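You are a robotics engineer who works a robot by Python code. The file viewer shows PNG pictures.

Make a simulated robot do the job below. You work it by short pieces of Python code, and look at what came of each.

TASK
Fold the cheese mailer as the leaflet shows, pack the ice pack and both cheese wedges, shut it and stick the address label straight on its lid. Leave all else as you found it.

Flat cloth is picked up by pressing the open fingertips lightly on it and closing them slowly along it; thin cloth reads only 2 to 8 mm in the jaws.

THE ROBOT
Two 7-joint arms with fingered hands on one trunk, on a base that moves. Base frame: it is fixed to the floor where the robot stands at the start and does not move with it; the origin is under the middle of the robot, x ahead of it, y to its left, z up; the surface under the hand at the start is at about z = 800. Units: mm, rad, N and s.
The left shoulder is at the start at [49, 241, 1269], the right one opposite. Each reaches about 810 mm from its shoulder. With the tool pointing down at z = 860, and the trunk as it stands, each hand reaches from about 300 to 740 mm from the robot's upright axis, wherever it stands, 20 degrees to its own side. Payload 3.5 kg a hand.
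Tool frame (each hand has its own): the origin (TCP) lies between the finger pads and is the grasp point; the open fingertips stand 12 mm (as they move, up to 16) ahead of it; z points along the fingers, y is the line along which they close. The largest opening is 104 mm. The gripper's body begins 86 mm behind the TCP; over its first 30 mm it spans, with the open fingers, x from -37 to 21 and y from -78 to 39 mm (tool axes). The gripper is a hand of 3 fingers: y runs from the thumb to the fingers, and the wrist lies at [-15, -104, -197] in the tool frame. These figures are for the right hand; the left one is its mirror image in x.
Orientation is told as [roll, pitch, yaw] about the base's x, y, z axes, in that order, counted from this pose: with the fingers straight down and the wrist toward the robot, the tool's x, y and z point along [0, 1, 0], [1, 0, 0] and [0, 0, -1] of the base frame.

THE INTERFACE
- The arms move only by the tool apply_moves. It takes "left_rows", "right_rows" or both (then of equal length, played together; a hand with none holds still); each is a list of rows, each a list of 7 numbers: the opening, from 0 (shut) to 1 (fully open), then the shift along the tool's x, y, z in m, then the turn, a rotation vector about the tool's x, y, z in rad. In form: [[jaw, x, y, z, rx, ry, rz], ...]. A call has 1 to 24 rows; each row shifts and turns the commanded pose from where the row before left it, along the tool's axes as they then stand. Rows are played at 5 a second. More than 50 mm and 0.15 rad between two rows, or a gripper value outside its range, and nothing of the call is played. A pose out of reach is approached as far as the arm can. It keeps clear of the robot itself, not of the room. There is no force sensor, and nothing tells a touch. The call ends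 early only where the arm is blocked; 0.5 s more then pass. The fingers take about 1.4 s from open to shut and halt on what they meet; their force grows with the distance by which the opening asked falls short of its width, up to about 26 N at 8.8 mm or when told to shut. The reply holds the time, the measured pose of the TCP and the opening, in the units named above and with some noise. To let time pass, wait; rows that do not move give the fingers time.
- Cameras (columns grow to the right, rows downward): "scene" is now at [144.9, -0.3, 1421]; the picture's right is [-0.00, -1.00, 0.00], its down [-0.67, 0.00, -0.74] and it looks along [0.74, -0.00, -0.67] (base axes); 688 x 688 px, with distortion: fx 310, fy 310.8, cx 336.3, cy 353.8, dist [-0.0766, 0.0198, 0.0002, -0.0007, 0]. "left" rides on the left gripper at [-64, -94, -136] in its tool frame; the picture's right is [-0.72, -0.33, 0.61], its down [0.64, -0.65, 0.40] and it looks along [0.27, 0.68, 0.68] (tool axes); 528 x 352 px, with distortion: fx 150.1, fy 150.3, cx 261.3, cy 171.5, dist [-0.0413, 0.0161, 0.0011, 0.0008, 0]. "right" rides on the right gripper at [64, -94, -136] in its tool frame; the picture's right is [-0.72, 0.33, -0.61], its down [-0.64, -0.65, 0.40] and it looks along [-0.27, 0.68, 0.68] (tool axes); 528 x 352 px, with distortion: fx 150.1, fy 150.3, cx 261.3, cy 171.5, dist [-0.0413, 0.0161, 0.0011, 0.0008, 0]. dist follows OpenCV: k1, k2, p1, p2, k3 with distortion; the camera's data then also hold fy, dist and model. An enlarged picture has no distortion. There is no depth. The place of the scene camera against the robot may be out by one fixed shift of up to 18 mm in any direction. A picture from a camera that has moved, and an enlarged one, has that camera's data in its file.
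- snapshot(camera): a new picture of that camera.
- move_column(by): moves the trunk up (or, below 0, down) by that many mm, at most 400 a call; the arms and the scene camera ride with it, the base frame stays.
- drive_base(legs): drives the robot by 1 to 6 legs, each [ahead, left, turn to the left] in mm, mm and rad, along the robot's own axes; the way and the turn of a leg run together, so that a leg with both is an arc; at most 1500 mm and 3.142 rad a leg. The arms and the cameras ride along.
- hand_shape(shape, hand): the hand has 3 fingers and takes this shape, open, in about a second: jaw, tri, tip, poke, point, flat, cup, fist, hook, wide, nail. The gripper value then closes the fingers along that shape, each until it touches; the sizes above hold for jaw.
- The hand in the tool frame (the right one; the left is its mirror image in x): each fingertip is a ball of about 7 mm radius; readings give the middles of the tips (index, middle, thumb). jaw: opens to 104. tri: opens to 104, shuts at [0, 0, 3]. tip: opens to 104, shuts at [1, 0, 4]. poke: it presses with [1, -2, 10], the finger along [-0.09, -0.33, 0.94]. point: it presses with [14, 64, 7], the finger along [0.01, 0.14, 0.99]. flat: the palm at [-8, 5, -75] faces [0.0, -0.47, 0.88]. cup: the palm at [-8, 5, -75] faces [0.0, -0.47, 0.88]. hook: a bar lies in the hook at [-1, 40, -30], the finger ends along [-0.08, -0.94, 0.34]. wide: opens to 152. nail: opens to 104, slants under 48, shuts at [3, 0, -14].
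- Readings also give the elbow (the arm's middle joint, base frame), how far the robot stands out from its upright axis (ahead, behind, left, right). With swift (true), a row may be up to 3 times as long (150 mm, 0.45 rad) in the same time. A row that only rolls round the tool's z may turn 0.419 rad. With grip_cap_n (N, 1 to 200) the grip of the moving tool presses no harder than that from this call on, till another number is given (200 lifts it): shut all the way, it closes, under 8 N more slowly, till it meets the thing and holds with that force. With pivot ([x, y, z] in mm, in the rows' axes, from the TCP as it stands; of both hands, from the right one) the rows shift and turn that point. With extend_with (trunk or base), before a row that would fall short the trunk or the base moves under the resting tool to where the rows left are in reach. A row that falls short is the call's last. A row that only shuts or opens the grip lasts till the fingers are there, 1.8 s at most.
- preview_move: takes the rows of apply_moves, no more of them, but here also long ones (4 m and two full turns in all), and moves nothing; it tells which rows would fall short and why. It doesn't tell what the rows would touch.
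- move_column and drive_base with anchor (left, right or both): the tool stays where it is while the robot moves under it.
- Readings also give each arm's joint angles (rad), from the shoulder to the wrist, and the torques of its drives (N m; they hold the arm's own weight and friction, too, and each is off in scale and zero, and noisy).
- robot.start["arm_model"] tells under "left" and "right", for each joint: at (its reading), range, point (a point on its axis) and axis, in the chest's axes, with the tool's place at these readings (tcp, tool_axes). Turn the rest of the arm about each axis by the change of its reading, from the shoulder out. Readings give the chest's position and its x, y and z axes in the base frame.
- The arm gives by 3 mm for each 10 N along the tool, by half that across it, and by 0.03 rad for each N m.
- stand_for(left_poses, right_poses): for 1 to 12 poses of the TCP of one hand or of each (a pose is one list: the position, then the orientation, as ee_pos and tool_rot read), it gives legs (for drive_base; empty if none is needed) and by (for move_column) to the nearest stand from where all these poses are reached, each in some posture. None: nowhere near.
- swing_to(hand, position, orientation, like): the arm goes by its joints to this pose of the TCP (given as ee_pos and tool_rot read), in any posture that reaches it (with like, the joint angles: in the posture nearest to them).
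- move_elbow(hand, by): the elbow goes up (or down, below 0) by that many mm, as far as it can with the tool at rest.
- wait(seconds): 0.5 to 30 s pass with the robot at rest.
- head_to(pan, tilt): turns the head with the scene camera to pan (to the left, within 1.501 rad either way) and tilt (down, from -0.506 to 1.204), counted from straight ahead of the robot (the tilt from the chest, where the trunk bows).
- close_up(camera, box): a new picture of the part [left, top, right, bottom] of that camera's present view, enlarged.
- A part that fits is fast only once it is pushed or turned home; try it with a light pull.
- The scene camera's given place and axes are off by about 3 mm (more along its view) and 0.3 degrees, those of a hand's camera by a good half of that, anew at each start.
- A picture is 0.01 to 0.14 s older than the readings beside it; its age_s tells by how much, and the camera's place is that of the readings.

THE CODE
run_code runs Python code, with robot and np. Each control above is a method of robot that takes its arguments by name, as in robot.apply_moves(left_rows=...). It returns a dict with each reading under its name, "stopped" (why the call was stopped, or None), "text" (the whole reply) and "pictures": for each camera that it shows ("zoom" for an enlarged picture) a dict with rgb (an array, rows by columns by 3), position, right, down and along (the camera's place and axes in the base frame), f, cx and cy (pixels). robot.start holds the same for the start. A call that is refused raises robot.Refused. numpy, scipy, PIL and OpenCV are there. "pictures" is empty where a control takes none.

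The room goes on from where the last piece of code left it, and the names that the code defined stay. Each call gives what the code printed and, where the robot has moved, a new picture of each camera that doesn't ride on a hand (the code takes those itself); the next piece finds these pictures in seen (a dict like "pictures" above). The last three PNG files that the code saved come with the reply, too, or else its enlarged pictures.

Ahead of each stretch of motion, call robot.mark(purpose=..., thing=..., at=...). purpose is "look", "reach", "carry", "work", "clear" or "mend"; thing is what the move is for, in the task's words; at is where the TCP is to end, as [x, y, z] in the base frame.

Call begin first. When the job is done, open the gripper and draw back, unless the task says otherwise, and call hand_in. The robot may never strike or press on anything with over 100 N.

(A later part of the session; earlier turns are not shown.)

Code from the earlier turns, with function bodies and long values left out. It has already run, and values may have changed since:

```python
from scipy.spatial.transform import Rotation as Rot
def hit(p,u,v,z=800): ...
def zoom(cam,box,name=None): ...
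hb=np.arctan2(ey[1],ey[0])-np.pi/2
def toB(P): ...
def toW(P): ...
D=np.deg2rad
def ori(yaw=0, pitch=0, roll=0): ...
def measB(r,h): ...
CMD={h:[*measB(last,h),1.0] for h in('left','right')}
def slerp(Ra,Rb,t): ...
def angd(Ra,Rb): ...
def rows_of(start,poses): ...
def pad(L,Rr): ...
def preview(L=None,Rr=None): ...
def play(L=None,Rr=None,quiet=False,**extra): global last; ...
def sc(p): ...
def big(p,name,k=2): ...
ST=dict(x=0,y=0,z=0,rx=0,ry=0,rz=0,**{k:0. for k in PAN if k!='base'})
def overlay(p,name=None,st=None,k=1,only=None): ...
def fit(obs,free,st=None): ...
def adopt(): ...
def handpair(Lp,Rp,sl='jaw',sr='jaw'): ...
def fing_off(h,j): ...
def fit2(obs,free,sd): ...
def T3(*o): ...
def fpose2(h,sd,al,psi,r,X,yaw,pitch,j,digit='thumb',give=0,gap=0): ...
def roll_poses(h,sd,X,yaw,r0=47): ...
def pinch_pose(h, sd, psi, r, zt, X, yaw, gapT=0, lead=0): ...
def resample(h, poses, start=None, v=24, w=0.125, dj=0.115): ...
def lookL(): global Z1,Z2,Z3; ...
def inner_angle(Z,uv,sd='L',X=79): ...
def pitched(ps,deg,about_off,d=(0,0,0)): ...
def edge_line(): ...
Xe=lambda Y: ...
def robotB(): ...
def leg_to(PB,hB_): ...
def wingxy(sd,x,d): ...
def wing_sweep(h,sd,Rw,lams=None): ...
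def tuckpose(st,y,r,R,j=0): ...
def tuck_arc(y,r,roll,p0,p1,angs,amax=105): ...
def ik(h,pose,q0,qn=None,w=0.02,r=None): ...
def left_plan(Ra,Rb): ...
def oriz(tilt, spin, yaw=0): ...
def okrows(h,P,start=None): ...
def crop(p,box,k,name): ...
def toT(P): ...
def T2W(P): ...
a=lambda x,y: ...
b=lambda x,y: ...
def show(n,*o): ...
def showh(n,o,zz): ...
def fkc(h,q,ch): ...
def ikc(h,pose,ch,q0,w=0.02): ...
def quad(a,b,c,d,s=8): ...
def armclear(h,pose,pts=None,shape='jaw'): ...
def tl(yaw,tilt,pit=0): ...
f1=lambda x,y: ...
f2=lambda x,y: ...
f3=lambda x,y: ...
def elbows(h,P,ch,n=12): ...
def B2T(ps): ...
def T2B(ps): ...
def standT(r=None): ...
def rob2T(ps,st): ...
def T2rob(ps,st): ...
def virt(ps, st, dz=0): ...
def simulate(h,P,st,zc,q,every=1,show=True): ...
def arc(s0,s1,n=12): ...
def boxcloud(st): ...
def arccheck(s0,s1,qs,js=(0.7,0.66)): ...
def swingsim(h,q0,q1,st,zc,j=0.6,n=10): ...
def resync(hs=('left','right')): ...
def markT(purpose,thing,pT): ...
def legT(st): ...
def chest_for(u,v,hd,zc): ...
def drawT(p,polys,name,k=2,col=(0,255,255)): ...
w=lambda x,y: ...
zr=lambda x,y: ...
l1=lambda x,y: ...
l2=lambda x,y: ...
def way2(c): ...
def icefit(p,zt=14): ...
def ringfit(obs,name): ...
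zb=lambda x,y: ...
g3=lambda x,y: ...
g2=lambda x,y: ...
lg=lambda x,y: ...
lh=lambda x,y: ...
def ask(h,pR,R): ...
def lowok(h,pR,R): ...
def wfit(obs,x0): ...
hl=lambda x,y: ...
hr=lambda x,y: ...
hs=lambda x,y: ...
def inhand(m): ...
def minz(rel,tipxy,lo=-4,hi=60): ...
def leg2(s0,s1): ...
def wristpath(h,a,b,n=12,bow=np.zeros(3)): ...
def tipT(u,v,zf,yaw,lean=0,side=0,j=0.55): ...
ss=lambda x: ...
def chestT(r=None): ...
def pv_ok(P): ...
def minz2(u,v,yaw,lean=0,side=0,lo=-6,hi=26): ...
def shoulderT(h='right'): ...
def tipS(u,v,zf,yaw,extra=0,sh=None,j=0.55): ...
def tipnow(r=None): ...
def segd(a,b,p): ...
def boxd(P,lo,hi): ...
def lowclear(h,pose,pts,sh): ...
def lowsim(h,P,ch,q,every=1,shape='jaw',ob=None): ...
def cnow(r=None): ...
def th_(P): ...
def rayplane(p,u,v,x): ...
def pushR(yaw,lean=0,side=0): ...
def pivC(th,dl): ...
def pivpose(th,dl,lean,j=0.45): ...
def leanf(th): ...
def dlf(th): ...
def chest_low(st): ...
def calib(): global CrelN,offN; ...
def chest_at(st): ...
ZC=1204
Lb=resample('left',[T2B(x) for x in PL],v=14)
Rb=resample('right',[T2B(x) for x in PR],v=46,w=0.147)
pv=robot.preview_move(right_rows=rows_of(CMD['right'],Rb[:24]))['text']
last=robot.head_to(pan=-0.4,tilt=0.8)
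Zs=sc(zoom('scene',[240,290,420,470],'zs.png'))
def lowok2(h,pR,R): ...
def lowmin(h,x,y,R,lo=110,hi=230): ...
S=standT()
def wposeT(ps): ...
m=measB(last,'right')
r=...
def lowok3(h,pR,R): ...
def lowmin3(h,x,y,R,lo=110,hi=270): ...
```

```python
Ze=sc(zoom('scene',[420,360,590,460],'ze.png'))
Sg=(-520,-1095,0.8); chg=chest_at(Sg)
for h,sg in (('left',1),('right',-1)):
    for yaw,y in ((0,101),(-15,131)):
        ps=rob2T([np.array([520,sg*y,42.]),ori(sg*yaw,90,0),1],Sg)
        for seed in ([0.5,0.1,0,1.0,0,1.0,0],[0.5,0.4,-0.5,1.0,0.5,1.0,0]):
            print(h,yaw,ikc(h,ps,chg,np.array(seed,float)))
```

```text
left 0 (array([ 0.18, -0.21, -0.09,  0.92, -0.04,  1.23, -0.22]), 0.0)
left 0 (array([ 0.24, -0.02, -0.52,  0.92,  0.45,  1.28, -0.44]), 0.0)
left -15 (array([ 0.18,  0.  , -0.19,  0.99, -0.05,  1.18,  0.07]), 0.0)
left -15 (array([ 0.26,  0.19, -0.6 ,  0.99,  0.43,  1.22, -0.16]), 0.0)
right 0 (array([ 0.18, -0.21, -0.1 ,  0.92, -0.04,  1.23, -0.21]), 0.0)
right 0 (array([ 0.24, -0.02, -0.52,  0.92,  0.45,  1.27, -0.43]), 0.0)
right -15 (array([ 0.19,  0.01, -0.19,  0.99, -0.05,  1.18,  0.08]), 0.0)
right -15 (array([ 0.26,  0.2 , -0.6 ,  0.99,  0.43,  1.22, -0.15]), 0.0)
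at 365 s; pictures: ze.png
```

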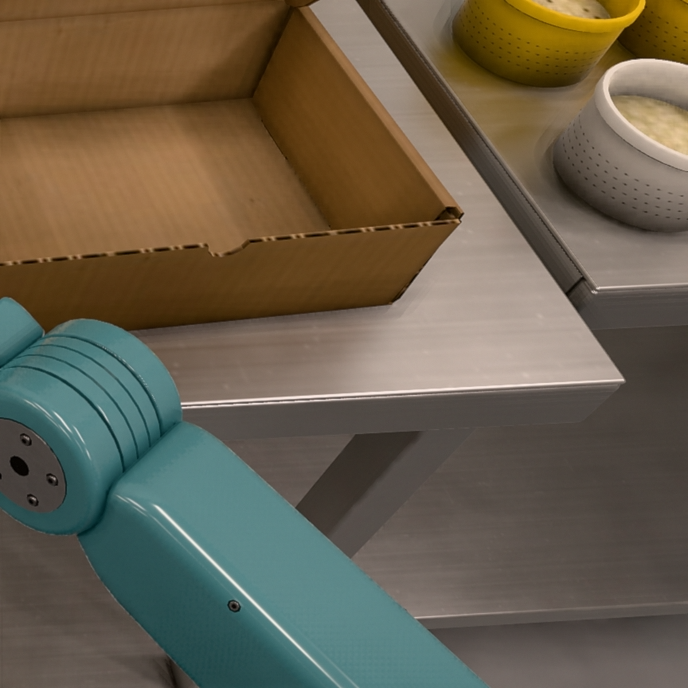

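```python
print('edge',[np.round(toT(hit(Ze,u,v,799)),1) for u,v in [(185,407),(400,395),(620,383)]],'box',[np.round(toT(hit(Ze,u,v,800)),1) for u,v in [(135,330),(392,302)]])
print([np.round(toT(hit(Zs,u,v,799)),1) for u,v in [(5,571),(580,543)]])
cR=B2T(CMD['right']); cL=B2T(CMD['left']); S=standT()
tR=rob2T([np.array([572,0,140.]),ori(2,12,0),0.35],S)
PR=wristpath('right',cR,tR,10,np.array([0,0,15.]))
OBT={'top':((5,-3000,-50),(700,5,0)),'box':((55,-1225,0),(240,-968,86)),'w1':((45,-800,0),(135,-695,22)),'leaf':((180,-645,0),(450,-200,270))}
qRe=lowsim('right',PR,chestT(),last['right_joint angles'],every=3,ob=OBT)
tL=rob2T([np.array([425,150,42.]),ori(-15,90,0),1.0],S)
qLe,e=ikc('left',tL,chestT(),np.array([0.2,0.2,-0.4,1.2,0.2,1.0,0])); print(qLe,e)
swingsim('left',last['left_joint angles'],qLe,S,ZC)
arccheck(S,Sg,(qLe,qRe),(0.66,0.35))
print([np.round(fkc('left',qLe,chest_at(s))[0]) for s in arc(S,Sg,4)])
```

```text
edge [array([   14.2, -1089.3,    -1. ]), array([   15.6, -1207.6,    -1. ]), array([   17. , -1330.6,    -1. ])] box [array([   63.1, -1077.8,     0. ]), array([   74.6, -1231.3,     0. ])]
[array([  11.9, -633.7,   -1. ]), array([  13.3, -933.6,   -1. ])]
0 [ 0.04  0.29 -0.21  1.96  0.37 -0.47  1.23] 0.0 el [ -288. -1112.   910.] {'w1': ('mtip', 64)}
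3 [ 0.27  0.19 -0.39  2.    0.08 -0.91  1.1 ] 0.0 el [ -240. -1056.   910.] {}
6 [ 0.54  0.09 -0.59  1.89 -0.06 -1.28  0.93] 0.0 el [-181. -999.  935.] {}
9 [ 0.81 -0.03 -0.75  1.66 -0.12 -1.53  0.72] 0.0 el [-136. -940.  981.] {'leaf': ('middle', 64)}
[-0.09  0.2  -0.38  1.31  0.2   1.19 -0.09] 0.0
0.0 [-110 -475  189] el [-403 -324  275] {}
0.1 [ -61 -507  175] el [-402 -339  249] {}
0.2 [ -21 -531  165] el [-405 -356  223] {}
0.3 [  11 -546  157] el [-412 -375  197] {}
0.4 [  33 -552  148] el [-423 -397  174] {'tab': ('ttip', 117)}
0.5 [  42 -552  135] el [-437 -420  154] {'tab': ('ttip', 99)}
0.6 [  38 -548  120] el [-454 -445  136] {'tab': ('ttip', 80)}
0.7 [  19 -542  101] el [-473 -471  122] {'tab': ('ttip', 58)}
0.8 [ -13 -539   80] el [-494 -498  112] {'tab': ('mtip', 107)}
0.9 [ -59 -541   59] el [-516 -527  106] {}
1.0 [-117 -549   41] el [-539 -555  105] {}
[-463 -836   20] [{}, {}]
[-464 -858   19] [{}, {}]
[-466 -880   17] [{}, {}]
[-469 -902   15] [{}, {}]
[-472 -924   14] [{}, {}]
[-476 -946   12] [{}, {}]
[-480 -968   11] [{}, {'box': ('palm', 100)}]
[-486 -990    9] [{}, {'box': ('middle', 74)}]
[ -491 -1011     7] [{}, {'box': ('ttip', 49)}]
[ -498 -1032     6] [{}, {'box': ('ttip', 42)}]
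[ -504 -1053     4] [{}, {'box': ('ttip', 44)}]
[ -512 -1074     2] [{}, {'box': ('ttip', 46)}]
[ -520 -1095     1] [{}, {'box': ('ttip', 50)}]
[array([-116., -548.,   42.]), array([ -99., -645.,   42.]), array([ -90., -743.,   42.]), array([ -89., -841.,   42.]), array([ -97., -939.,   42.])]
at 365 s; pictures: none, as the robot has not moved
```

```python
def swingT(h,ps,like):
    global last
    w_=wposeT(ps); last=robot.swing_to(hand=h,position=w_[:3],orientation=w_[3:],like=[float(x) for x in like])
    CMD[h]=T2B([ps[0],ps[1],CMD[h][2]])
    m=measB(last,h); print(h,'stopped',last['stopped'],'err',np.round(m[0]-CMD[h][0],1),round(np.degrees(angd(m[1],CMD[h][1])),2),np.round(last[h+'_joint angles'],2))
markT("mend","cheese mailer",[-97,-939,42])
swingT('left',tL,qLe)
Rb=resample('right',[T2B(x) for x in PR],v=40,w=0.135)
cl=CMD['left']; Lb=[[cl[0],cl[1],j] for j in (0.77,0.88,1.0)]
markT("mend","cheese mailer",[52,-1087,140])
play(Lb,Rb)
last=robot.drive_base(legs=[leg2(standT(),Sg)]); resync(); print(last['stopped'],standT())
last=robot.head_to(pan=0,tilt=0.75)
```

```text
code281:8: UserWarning: Gimbal lock detected. Setting third angle to zero since it is not possible to uniquely determine all angles.
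  swingT('left',tL,qLe)
Traceback (most recent call last):
  File "code281", line 8, in <module>
    swingT('left',tL,qLe)
    ~~~~~~^^^^^^^^^^^^^^^
  File "code281", line 4, in swingT
    w_=wposeT(ps); last=robot.swing_to(hand=h,position=w_[:3],orientation=w_[3:],like=[float(x) for x in like])
                        ~~~~~~~~~~~~~~^^^^^^^^^^^^^^^^^^^^^^^^^^^^^^^^^^^^^^^^^^^^^^^^^^^^^^^^^^^^^^^^^^^^^^^^^
Refused: it found no way there; nothing moved
at 365 s; pictures: scene
```

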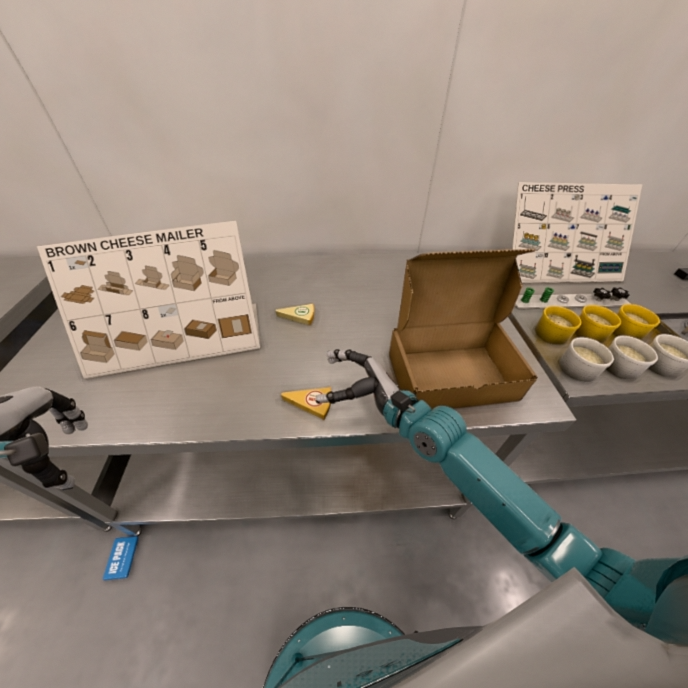

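```python
import warnings; warnings.simplefilter('ignore')
print(wposeT(tL))
print(robot.preview_move(left_rows=rows_of(CMD['left'],[T2B(tL)]))['text'].split('\n')[0])
PL=wristpath('left',cL,tL,16)
lowsim('left',PL,chestT(),last['left_joint angles'],every=1,ob=OBT)
Lb=resample('left',[T2B(x) for x in PL],v=40,w=0.12); print(len(Lb),robot.preview_move(left_rows=rows_of(CMD['left'],Lb))['text'].split('\n')[0])
```

```text
[362.395311035744, -473.4326602334496, 842.0, 0.45620061220084995, -1.5707963267948801, 0.0]
every row is in reach
0 [ 0.88  0.89 -0.8   2.33  0.59 -1.59  1.04] 0.0 el [-415. -324. 1065.] {}
1 [ 0.8   0.9  -0.83  2.33  0.43 -1.47  1.07] 0.0 el [-428. -326. 1055.] {}
2 [ 0.72  0.91 -0.86  2.33  0.26 -1.35  1.11] 0.0 el [-440. -329. 1045.] {}
3 [ 0.65  0.91 -0.88  2.31  0.08 -1.24  1.16] 0.0 el [-452. -334. 1035.] {}
4 [ 0.57  0.9  -0.9   2.28 -0.1  -1.13  1.22] 0.0 el [-463. -341. 1024.] {}
5 [ 0.49  0.88 -0.91  2.24 -0.3  -1.04  1.3 ] 0.0 el [-474. -349. 1012.] {}
6 [ 0.41  0.86 -0.9   2.19 -0.51 -0.95  1.4 ] 0.0 el [-485. -359. 1000.] {}
7 [ 0.34  0.82 -0.9   2.13 -0.74 -0.87  1.53] 0.0 el [-495. -370.  989.] {}
8 [ 0.28  0.79 -0.9   2.06 -1.   -0.82  1.69] 0.0 el [-504. -380.  979.] {}
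9 [ 0.25  0.77 -0.93  1.98 -1.25 -0.82  1.89] 0.0 el [-508. -389.  973.] {}
10 [ 0.24  0.75 -0.98  1.9  -1.49 -0.87  2.08] 0.0 el [-507. -394.  968.] {}
11 [ 0.25  0.72 -1.04  1.8  -1.68 -0.96  2.24] 0.0 el [-505. -400.  963.] {}
12 [ 0.26  0.69 -1.09  1.7  -1.84 -1.07  2.36] 0.0 el [-501. -407.  957.] {}
13 [ 0.26  0.65 -1.14  1.58 -1.97 -1.2   2.46] 0.0 el [-496. -417.  950.] {}
14 [ 0.27  0.6  -1.18  1.45 -2.08 -1.34  2.54] 0.0 el [-490. -429.  942.] {}
15 [ 0.27  0.54 -1.21  1.31 -2.17 -1.48  2.61] 0.0 el [-483. -444.  934.] {}
14 every row is in reach
at 365 s; pictures: scene
```

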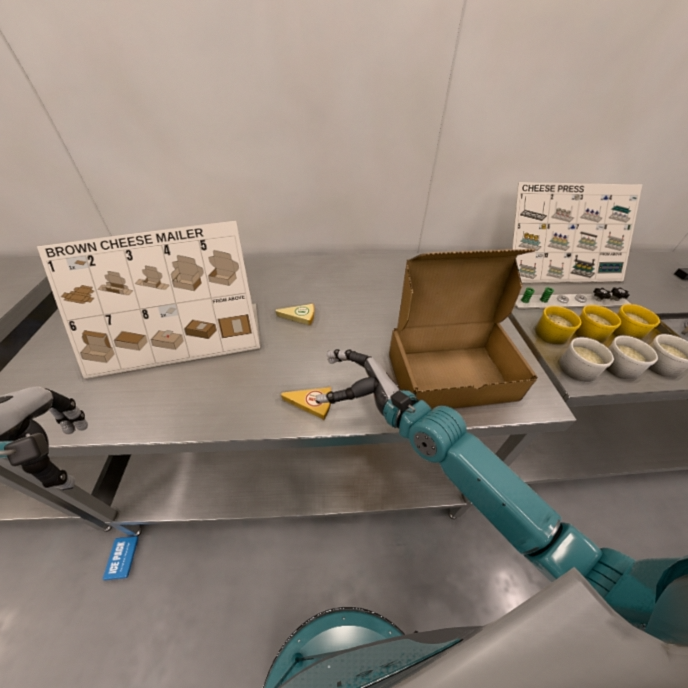

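```python
def chest_mix(st,t):
    a=chest_at(st); b=chest_low(st); return (a[0]+(b[0]-a[0])*t, slerp(a[1],b[1],t))
def simchain(h,items,q):
    q=np.array(q,float); prev=None
    for name,pR,R,t in items:
        if prev is None: seq=[(pR,R,t)]
        else: seq=[(prev[0]+(pR-prev[0])*s,slerp(prev[1],R,s),prev[2]+(t-prev[2])*s) for s in np.linspace(0,1,9)[1:]]
        worst=0
        for p_,R_,t_ in seq:
            q,e=ikc(h,[p_-[0,0,800],R_,1],chest_mix((0,0,0),t_),q); worst=max(worst,e)
        print(name,np.round(q,2),worst,'el',np.round(fkc(h,q,chest_mix((0,0,0),t))[2][3]+[0,0,800])); prev=(pR,R,t)
    return q
A_=np.array
chain=[('pre',A_([425,150,842.]),ori(-15,90,0),0),('grip',A_([515,101,842.]),ori(0,90,0),0),('lift',A_([500,101,880.]),ori(0,90,0),0),('p45',A_([510,101,700.]),ori(0,45,0),0),('down',A_([420,101,570.]),ori(0,3,0),0),
 ('low',A_([400,101,270.]),ori(0,3,0),1),('floor',A_([356,101,152.]),ori(0,3,0),1),('th45',A_([375,101,250.]),ori(0,10,0),1),('th90',A_([445,101,270.]),ori(0,18,0),1)]
simchain('left',chain,[0.27,0.54,-1.21,1.31,-2.17,-1.48,2.61])
simchain('left',chain,qLe)
```

```text
pre [ 0.27  0.54 -1.21  1.3  -2.17 -1.48  2.61] 0 el [117. 374. 934.]
grip [ 0.42  0.17 -1.11  0.94 -2.09 -1.48  2.48] 0 el [167. 268. 917.]
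lift [ 0.36  0.28 -1.09  1.25 -2.07 -1.38  2.31] 0 el [149. 302. 917.]
p45 [ 0.28  0.23 -0.96  1.21 -1.5  -0.85  2.04] 0 el [130. 289. 909.]
down [ 0.3   0.21 -0.95  1.16 -0.47 -0.74  1.29] 0 el [136. 282. 910.]
low [ 0.28  0.3  -0.9   1.51 -0.75 -0.84  1.37] 0 el [142. 309. 604.]
floor [ 0.44  0.05 -1.05  0.64 -1.34 -0.64  2.2 ] 0 el [184. 229. 593.]
th45 [ 0.24  0.28 -0.97  1.35 -1.12 -0.8   1.73] 0 el [128. 301. 605.]
th90 [ 0.34  0.26 -0.95  1.3  -1.21 -0.79  1.8 ] 0 el [158. 295. 599.]
pre [-0.09  0.2  -0.38  1.31  0.2   1.19 -0.09] 0 el [ 28. 292. 906.]
grip [ 0.18 -0.11 -0.31  0.94  0.21  1.24 -0.34] 0 el [110. 201. 905.]
lift [ 0.05 -0.09 -0.32  1.25  0.21  1.07 -0.38] 0 el [ 70. 207. 901.]
p45 [ 0.01 -0.23 -0.1   1.22  0.34  0.35 -0.55] 0 el [ 62. 171. 908.]
down [ 0.05 -0.34  0.08  1.16 -0.5  -0.39  0.17] 1.3 el [ 74. 144. 916.]
low [-0.04 -0.35 -0.02  1.51 -0.48 -0.29  0.14] 0 el [ 68. 137. 637.]
floor [ 0.29 -0.33  0.32  0.64 -0.18  0.3  -0.28] 1.0 el [156. 151. 608.]
th45 [-0.07 -0.38  0.08  1.35 -0.14  0.04 -0.25] 0.1 el [ 62. 130. 643.]
th90 [ 0.05 -0.37  0.08  1.3  -0.14  0.11 -0.24] 0 el [ 93. 134. 628.]
at 365 s; pictures: none, as the robot has not moved
```

```python
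Rb=resample('right',[T2B(x) for x in PR],v=32,w=0.11); Lb=resample('left',[T2B(x) for x in PL],v=40,w=0.12)
Lp_,Rp_=pad(Lb,Rb); print(len(Lb),len(Rb),min(handpair(a,b)[0] for a,b in zip(Lp_,Rp_)))
pv=preview(Lb,Rb); assert 'every row' in pv[:40]
markT("mend","cheese mailer",[52,-1087,140])
play(Lb,Rb)
last=robot.drive_base(legs=[leg2(standT(),Sg)]); resync(); print(last['stopped'],standT())
last=robot.head_to(pan=0,tilt=0.75)
```

```text
Traceback (most recent call last):
  File "code284", line 3, in <module>
    Lp_,Rp_=pad(Lb,Rb); print(len(Lb),len(Rb),min(handpair(a,b)[0] for a,b in zip(Lp_,Rp_)))
    ^^^^^^^
ValueError: too many values to unpack (expected 2)
at 365 s; pictures: none, as the robot has not moved
```

```python
n=max(len(Lb),len(Rb)); dmin=min(handpair(Lb[min(i,len(Lb)-1)],Rb[min(i,len(Rb)-1)])[0] for i in range(n)); print(len(Lb),len(Rb),dmin); assert dmin>25
pv=preview(Lb,Rb); assert 'every row' in pv[:40]
markT("mend","cheese mailer",[52,-1087,140])
play(Lb,Rb)
last=robot.drive_base(legs=[leg2(standT(),Sg)]); resync(); print(last['stopped'],standT())
last=robot.head_to(pan=0,tilt=0.75)
```

```text
14 13 145.0
14 rows: every row is in reach
left fingertips at the last pose, as now bent (base frame): [[368.0, -478.0, 883.0], [360.0, -463.0, 883.0], [364.0, -473.0, 800.0]]
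right fingertips at the last pose, as now bent (base frame): [[606.0, -450.0, 947.0], [617.0, -463.0, 947.0], [535.0, -525.0, 926.0]]
left tcp [-230.62  563.24   43.3 ] err [-1.37  1.09  1.3 ] rot err deg [ 0.25 -0.11 -0.41] gap 100.9 q [ 0.21  0.52 -1.1   1.31 -2.26 -1.43  2.65]
right tcp [-46.45 460.88 141.6 ] err [-1.2  -0.01  1.6 ] rot err deg [-0.06  0.01  0.11] gap 36.6 q [ 0.93  0.08 -0.92  1.66  0.03 -1.54  0.89]
None (np.float64(-521.1778872514105), np.float64(-1091.8934516884676), np.float64(0.5156620156177414))
at 372 s; pictures: scene
```

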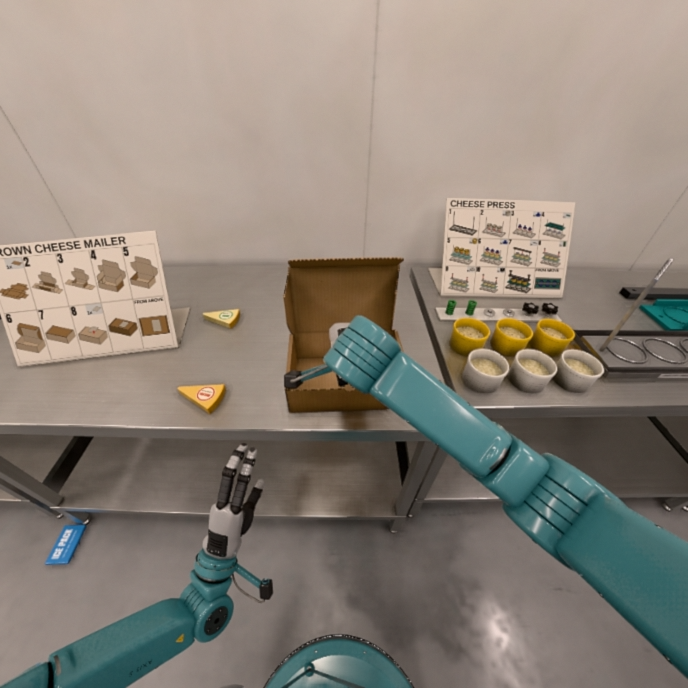

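```python
calib()
Pr=robot.snapshot(camera='right')['pictures']['right']; overlay(Pr,'r.png',k=2)
Pl=robot.snapshot(camera='left')['pictures']['left']; overlay(Pl,'l.png',k=2)
print(CMD['right'][0],CMD['left'][0])
```

```text
[-93.74  16.91 140.9 ] [-235.95  173.81   42.7 ]
at 372 s; pictures: r.png, l.png
```

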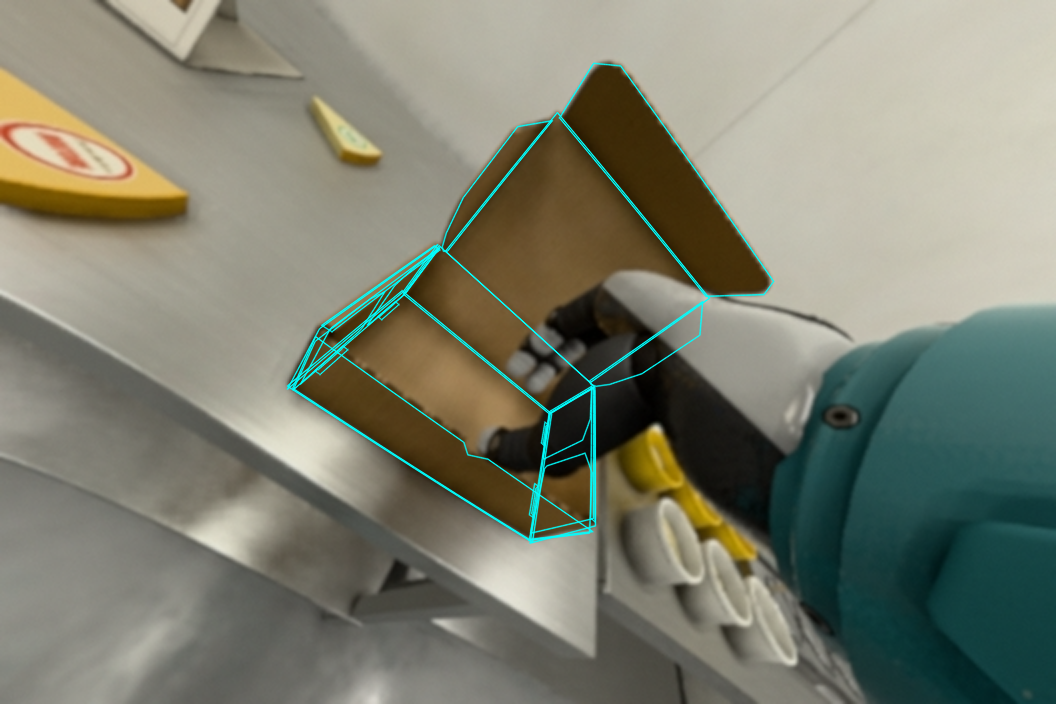

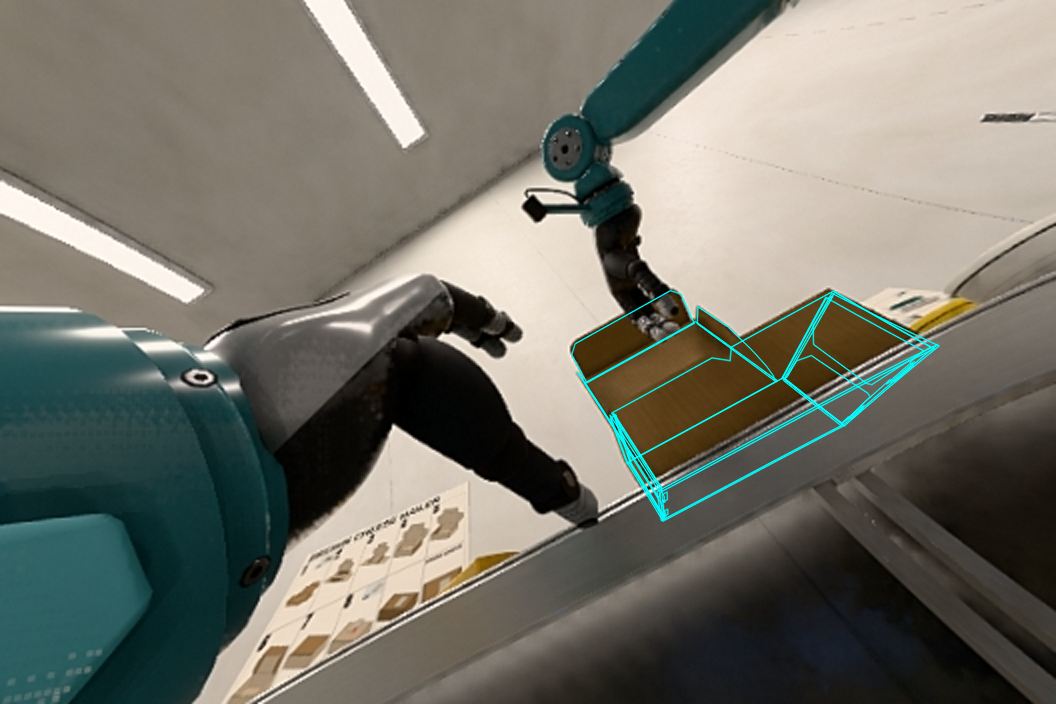

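```python
R0=ori(-1,12,0)
a=B2T([np.array([-93,3,100.]),R0,0.35]); b=B2T([np.array([-93,2,60.]),R0,0.35]); c=B2T([np.array([-102,2,56.]),R0,0.35])
d=[c[0]+np.array([-94,9,0.]),ori(0.6,12,0),0.35]
Rb=resample('right',[T2B(a),T2B(b)],v=30)+[T2B(c)]; Rb+=resample('right',[T2B(d)],start=Rb[-1],v=16)
print(len(Rb),preview(None,Rb)[:40])
markT("mend","cheese mailer",d[0]); play(None,Rb)
Pr=robot.snapshot(camera='right')['pictures']['right']; big(Pr,'r.png',2)
Pl=robot.snapshot(camera='left')['pictures']['left']; big(Pl,'l.png',2)
Zb=sc(zoom('scene',[250,260,450,460],'zb.png'))
```

```text
10 rows: every row is in reach
right fingertips at the last pose, as now bent (base frame): [[639.0, -942.0, 857.0], [645.0, -957.0, 857.0], [594.0, -966.0, 848.0]]
10 every row is in reach
right fingertips a
left tcp [-235.99  173.49   42.5 ] err [-0.03 -0.31 -0.2 ] rot err deg [-0.06 -0.    0.06] gap 100.9 q [ 0.21  0.52 -1.1   1.31 -2.26 -1.43  2.65]
right tcp [-197.48   18.15   56.6 ] err [-2.21  1.38  0.6 ] rot err deg [0.   0.08 0.14] gap 37.3 q [ 0.64  0.17 -1.07  1.91 -0.23 -1.59  1.06]
at 374 s; pictures: scene, r.png, l.png, zb.png
```

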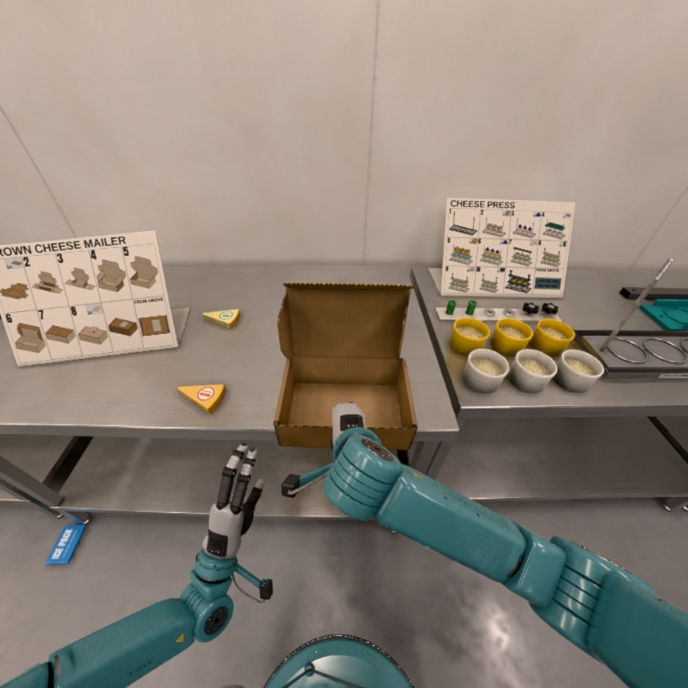

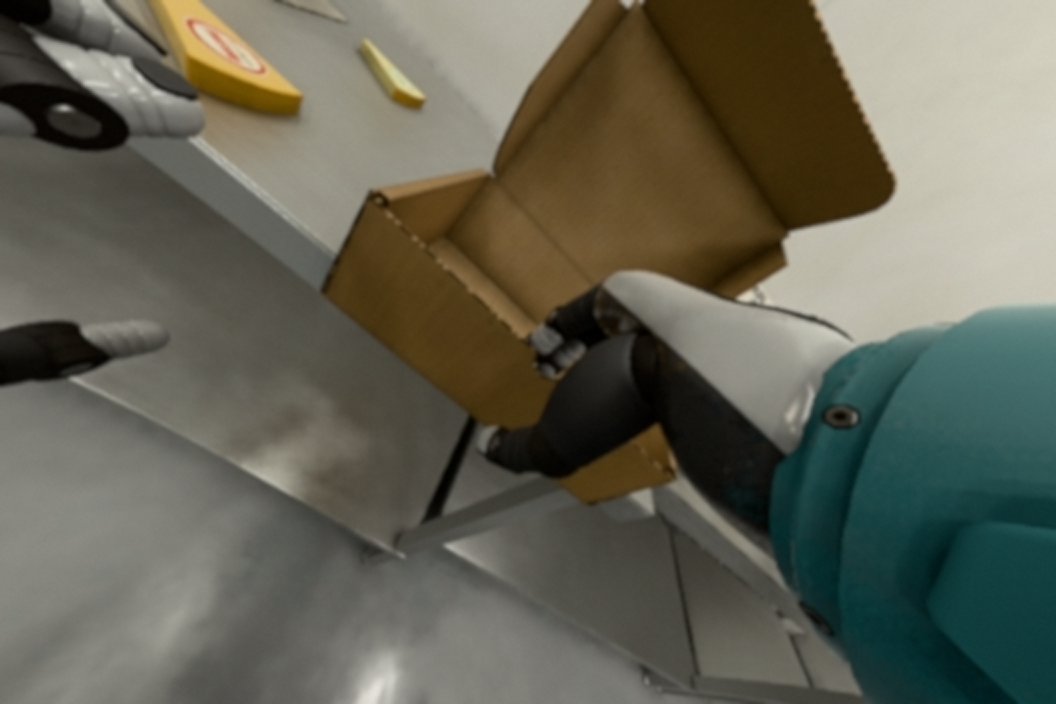

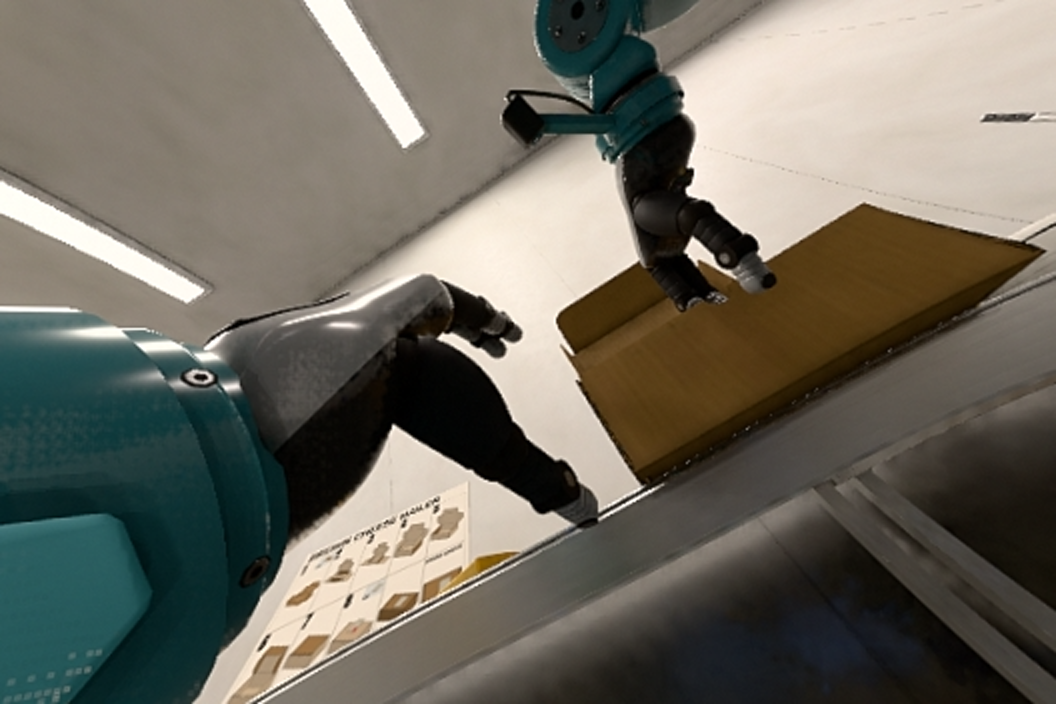

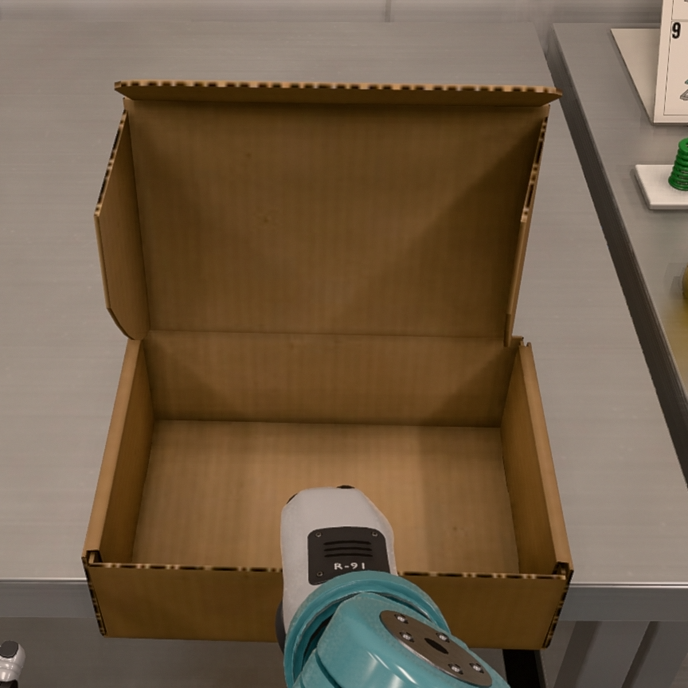

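```python
FTL,FTR,FBL,FBR=(-165,125.5,0.5),(-165,-125.5,0.5),(-85,125.5,0),(-85,-125.5,0)
ob=[((Zb,87,563),'front',FTL),((Zb,567,575),'front',FTR),((Zb,105,636),'front',FBL),((Zb,546,648),'front',FBR),
    ((Zb,124,99),'lid',(331,117,1.5)),((Zb,549,105),'lid',(331,-117,1.5)),
    ((Pr,186,100),'front',FTL),((Pr,162,145.5),'front',FBL),((Pr,294,252.5),'front',FBR),((Pr,338,239),'front',FTR),
    ((Pl,432.5,102),'front',FTR),((Pl,289,190.5),'front',FTL),((Pl,318.5,239),'front',FBL),((Pl,521.5,125),'front',FBR)]
ST['x']=-94; fit(ob,['x','y','rz','front','lid']); print({k:round(ST[k],1) for k in ('x','y','rz','front','lid')})
adopt(); print('box at',toT(toW(np.zeros(3))),np.degrees(hb-0.364))
overlay(Pr,'r.png',k=2); overlay(Pl,'l.png',k=2); overlay(Zb,'zb.png')
print('edge in B',[np.round(toB(T2W(np.array(p,float))),1) for p in [(13.5,-960,0),(15.6,-1220,0)]],[np.round(toB(hit(Zb,u,v,799)),1) for u,v in [(60,580),(620,584)]])
```

```text
Traceback (most recent call last):
  File "code289", line 7, in <module>
    ST['x']=-94; fit(ob,['x','y','rz','front','lid']); print({k:round(ST[k],1) for k in ('x','y','rz','front','lid')})
                 ~~~^^^^^^^^^^^^^^^^^^^^^^^^^^^^^^^^^
  File "code28", line 46, in fit
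    f=least_squares(res,[st[k] for k in free]); st.update(zip(free,[float(v) for v in f.x]))
  File "code28", line 43, in res
    for p,(u,v),n,xy in obs:
        ^^^^^^^^^^^^
ValueError: not enough values to unpack (expected 4, got 3)
at 374 s; pictures: none, as the robot has not moved
```

```python
def fit_(ob,free,st=None): return fit([(p,(u,v),n,xy) for (p,u,v),n,xy in ob],free,st)
fit_(ob,['x','y','rz','front','lid']); print({k:round(ST[k],1) for k in ('x','y','rz','front','lid')})
adopt(); print('box at',toT(toW(np.zeros(3))),np.degrees(hb-0.364))
overlay(Pr,'r.png',k=2); overlay(Pl,'l.png',k=2); overlay(Zb,'zb.png')
print('edge in B',[np.round(toB(T2W(np.array(p,float))),1) for p in [(13.5,-960,0),(15.6,-1220,0)]],[np.round(toB(hit(Zb,u,v,799)),1) for u,v in [(60,580),(620,584)]])
```

```text
{'x': -88.7, 'y': 7.5, 'rz': -4.7, 'front': 87.2, 'lid': -5.2} res [1.13 2.25 2.1  4.   1.39 0.82 0.72 2.77 4.43 3.11 3.03 2.95 2.91 3.31]
{'x': -88.7, 'y': 7.5, 'rz': -4.7, 'front': 87.2, 'lid': -5.2}
box at [   58.1  -1092.92     0.  ] -1.1954349807990086
edge in B [array([-47.4, 132. ,   0. ]), array([ -39.8, -127.9,    0. ])] [array([-47.1, 162.1,  -1. ]), array([ -37.6, -180.9,   -1. ])]
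at 374 s; pictures: r.png, l.png, zb.png
```

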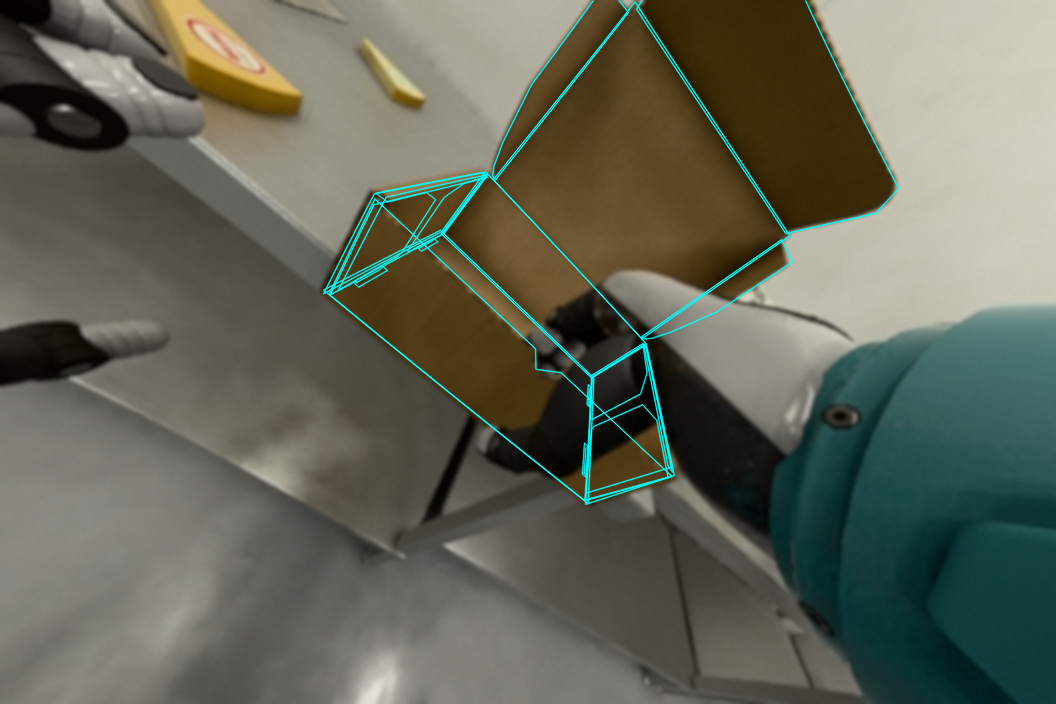

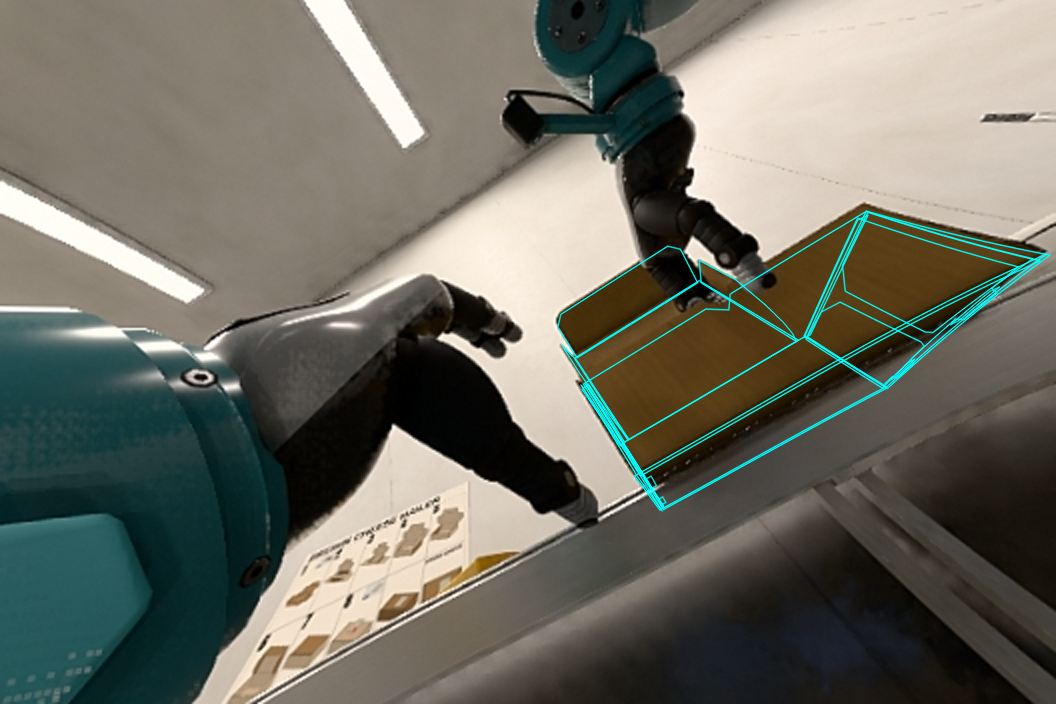

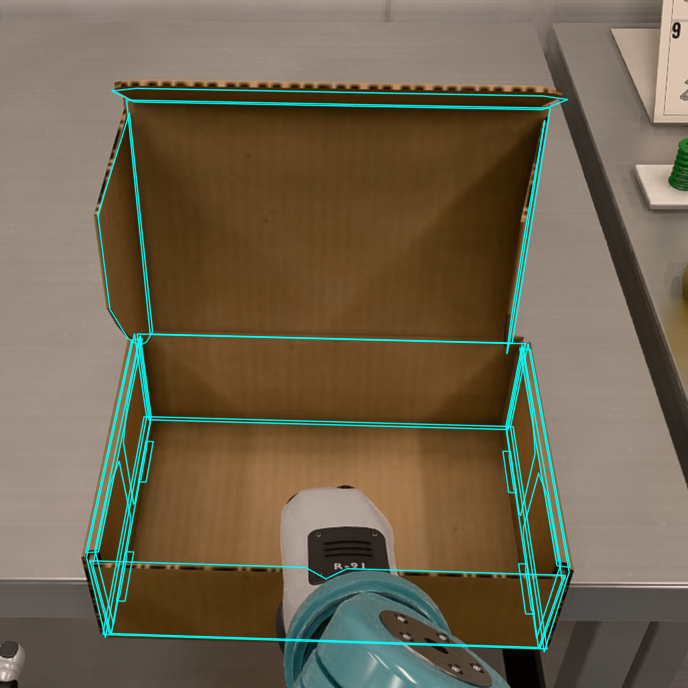

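```python
Zw_=sc(zoom('scene',[265,310,325,370],'zw.png'))
Zw3=zoom('right',[215,30,305,110],'zw3.png'); big(Zw3,'zw3.png',2)
Zl6=zoom('left',[270,170,350,260],'zl6.png'); big(Zl6,'zl6.png',2)
```

```text
at 374 s; pictures: zw.png, zw3.png, zl6.png
```

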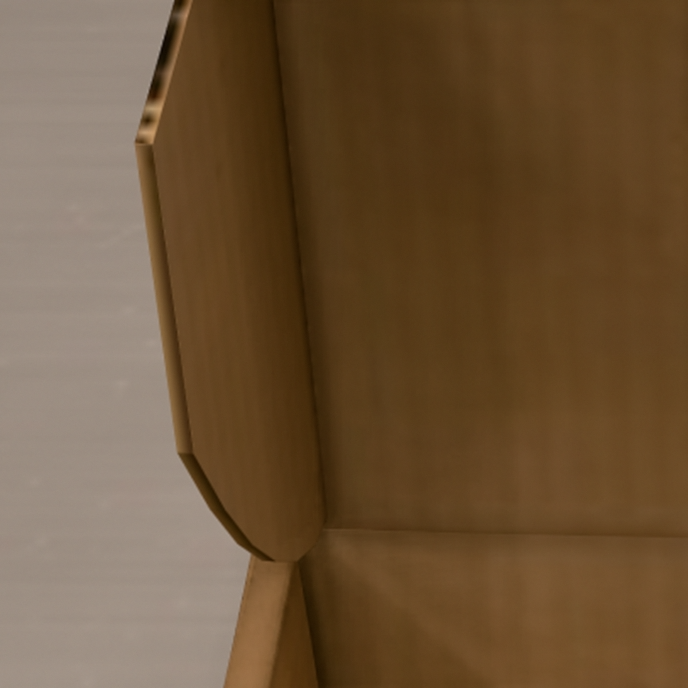

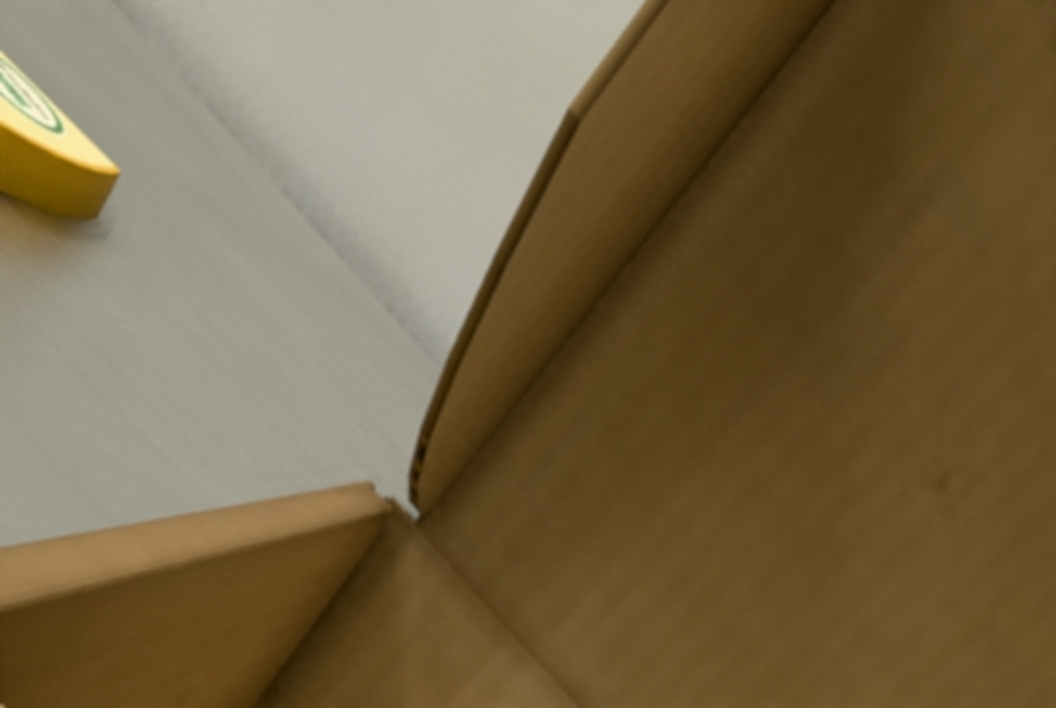

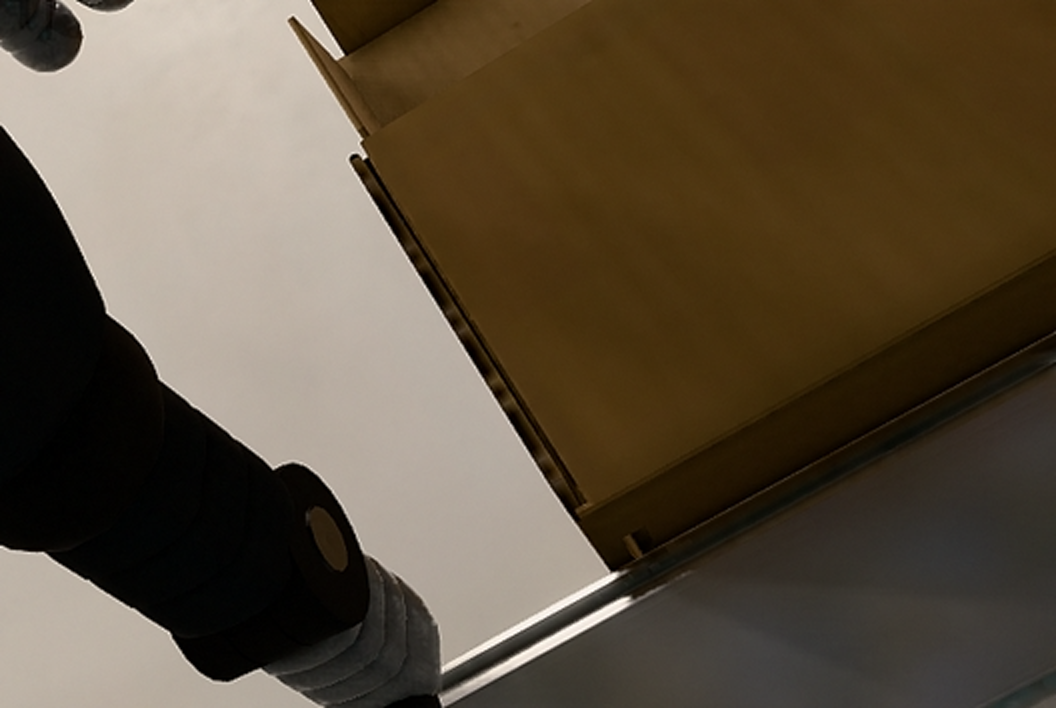

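```python
def rollz(R,deg): return R@Rot.from_rotvec([0,0,D(deg)]).as_matrix()
def tipsof(h,ps):
    sg=1 if h=='right' else -1; g=7+52*ps[2]
    return np.array([ps[0]+ps[1]@np.array(t) for t in ([6*sg,g,3.5],[-11*sg,g,3.8],[0,-g-1,2.7])])
# left camera's own view of the corner
ST2=dict(ST); fit_([o for o in ob if o[0][0] is Pl]+[((Zl6,363/2,140/2),'front',FTL),((Zl6,577/2,513/2),'front',FBL)],['x','y','z'],ST2)
for s in (5,-5):
    R=rollz(ori(-15,90,0),s); print(s,np.round(tipsof('left',[np.array([-66,127,42.]),R,0.81]),1).tolist())
print(CMD['left'][0],CMD['right'][0])
```

```text
{'x': -4.4, 'y': 1.6, 'z': 0.8} res [0.38 1.03 3.27 1.   3.11 1.34]
5 [[-65.3, 116.2, 90.4], [-60.6, 132.5, 91.9], [-62.3, 130.5, -7.9]]
-5 [[-63.1, 124.5, 91.5], [-58.4, 140.7, 90.0], [-64.5, 122.1, -7.9]]
[-160.44  153.66   42.7 ] [-106.97    0.5    56.  ]
at 374 s; pictures: none, as the robot has not moved
```

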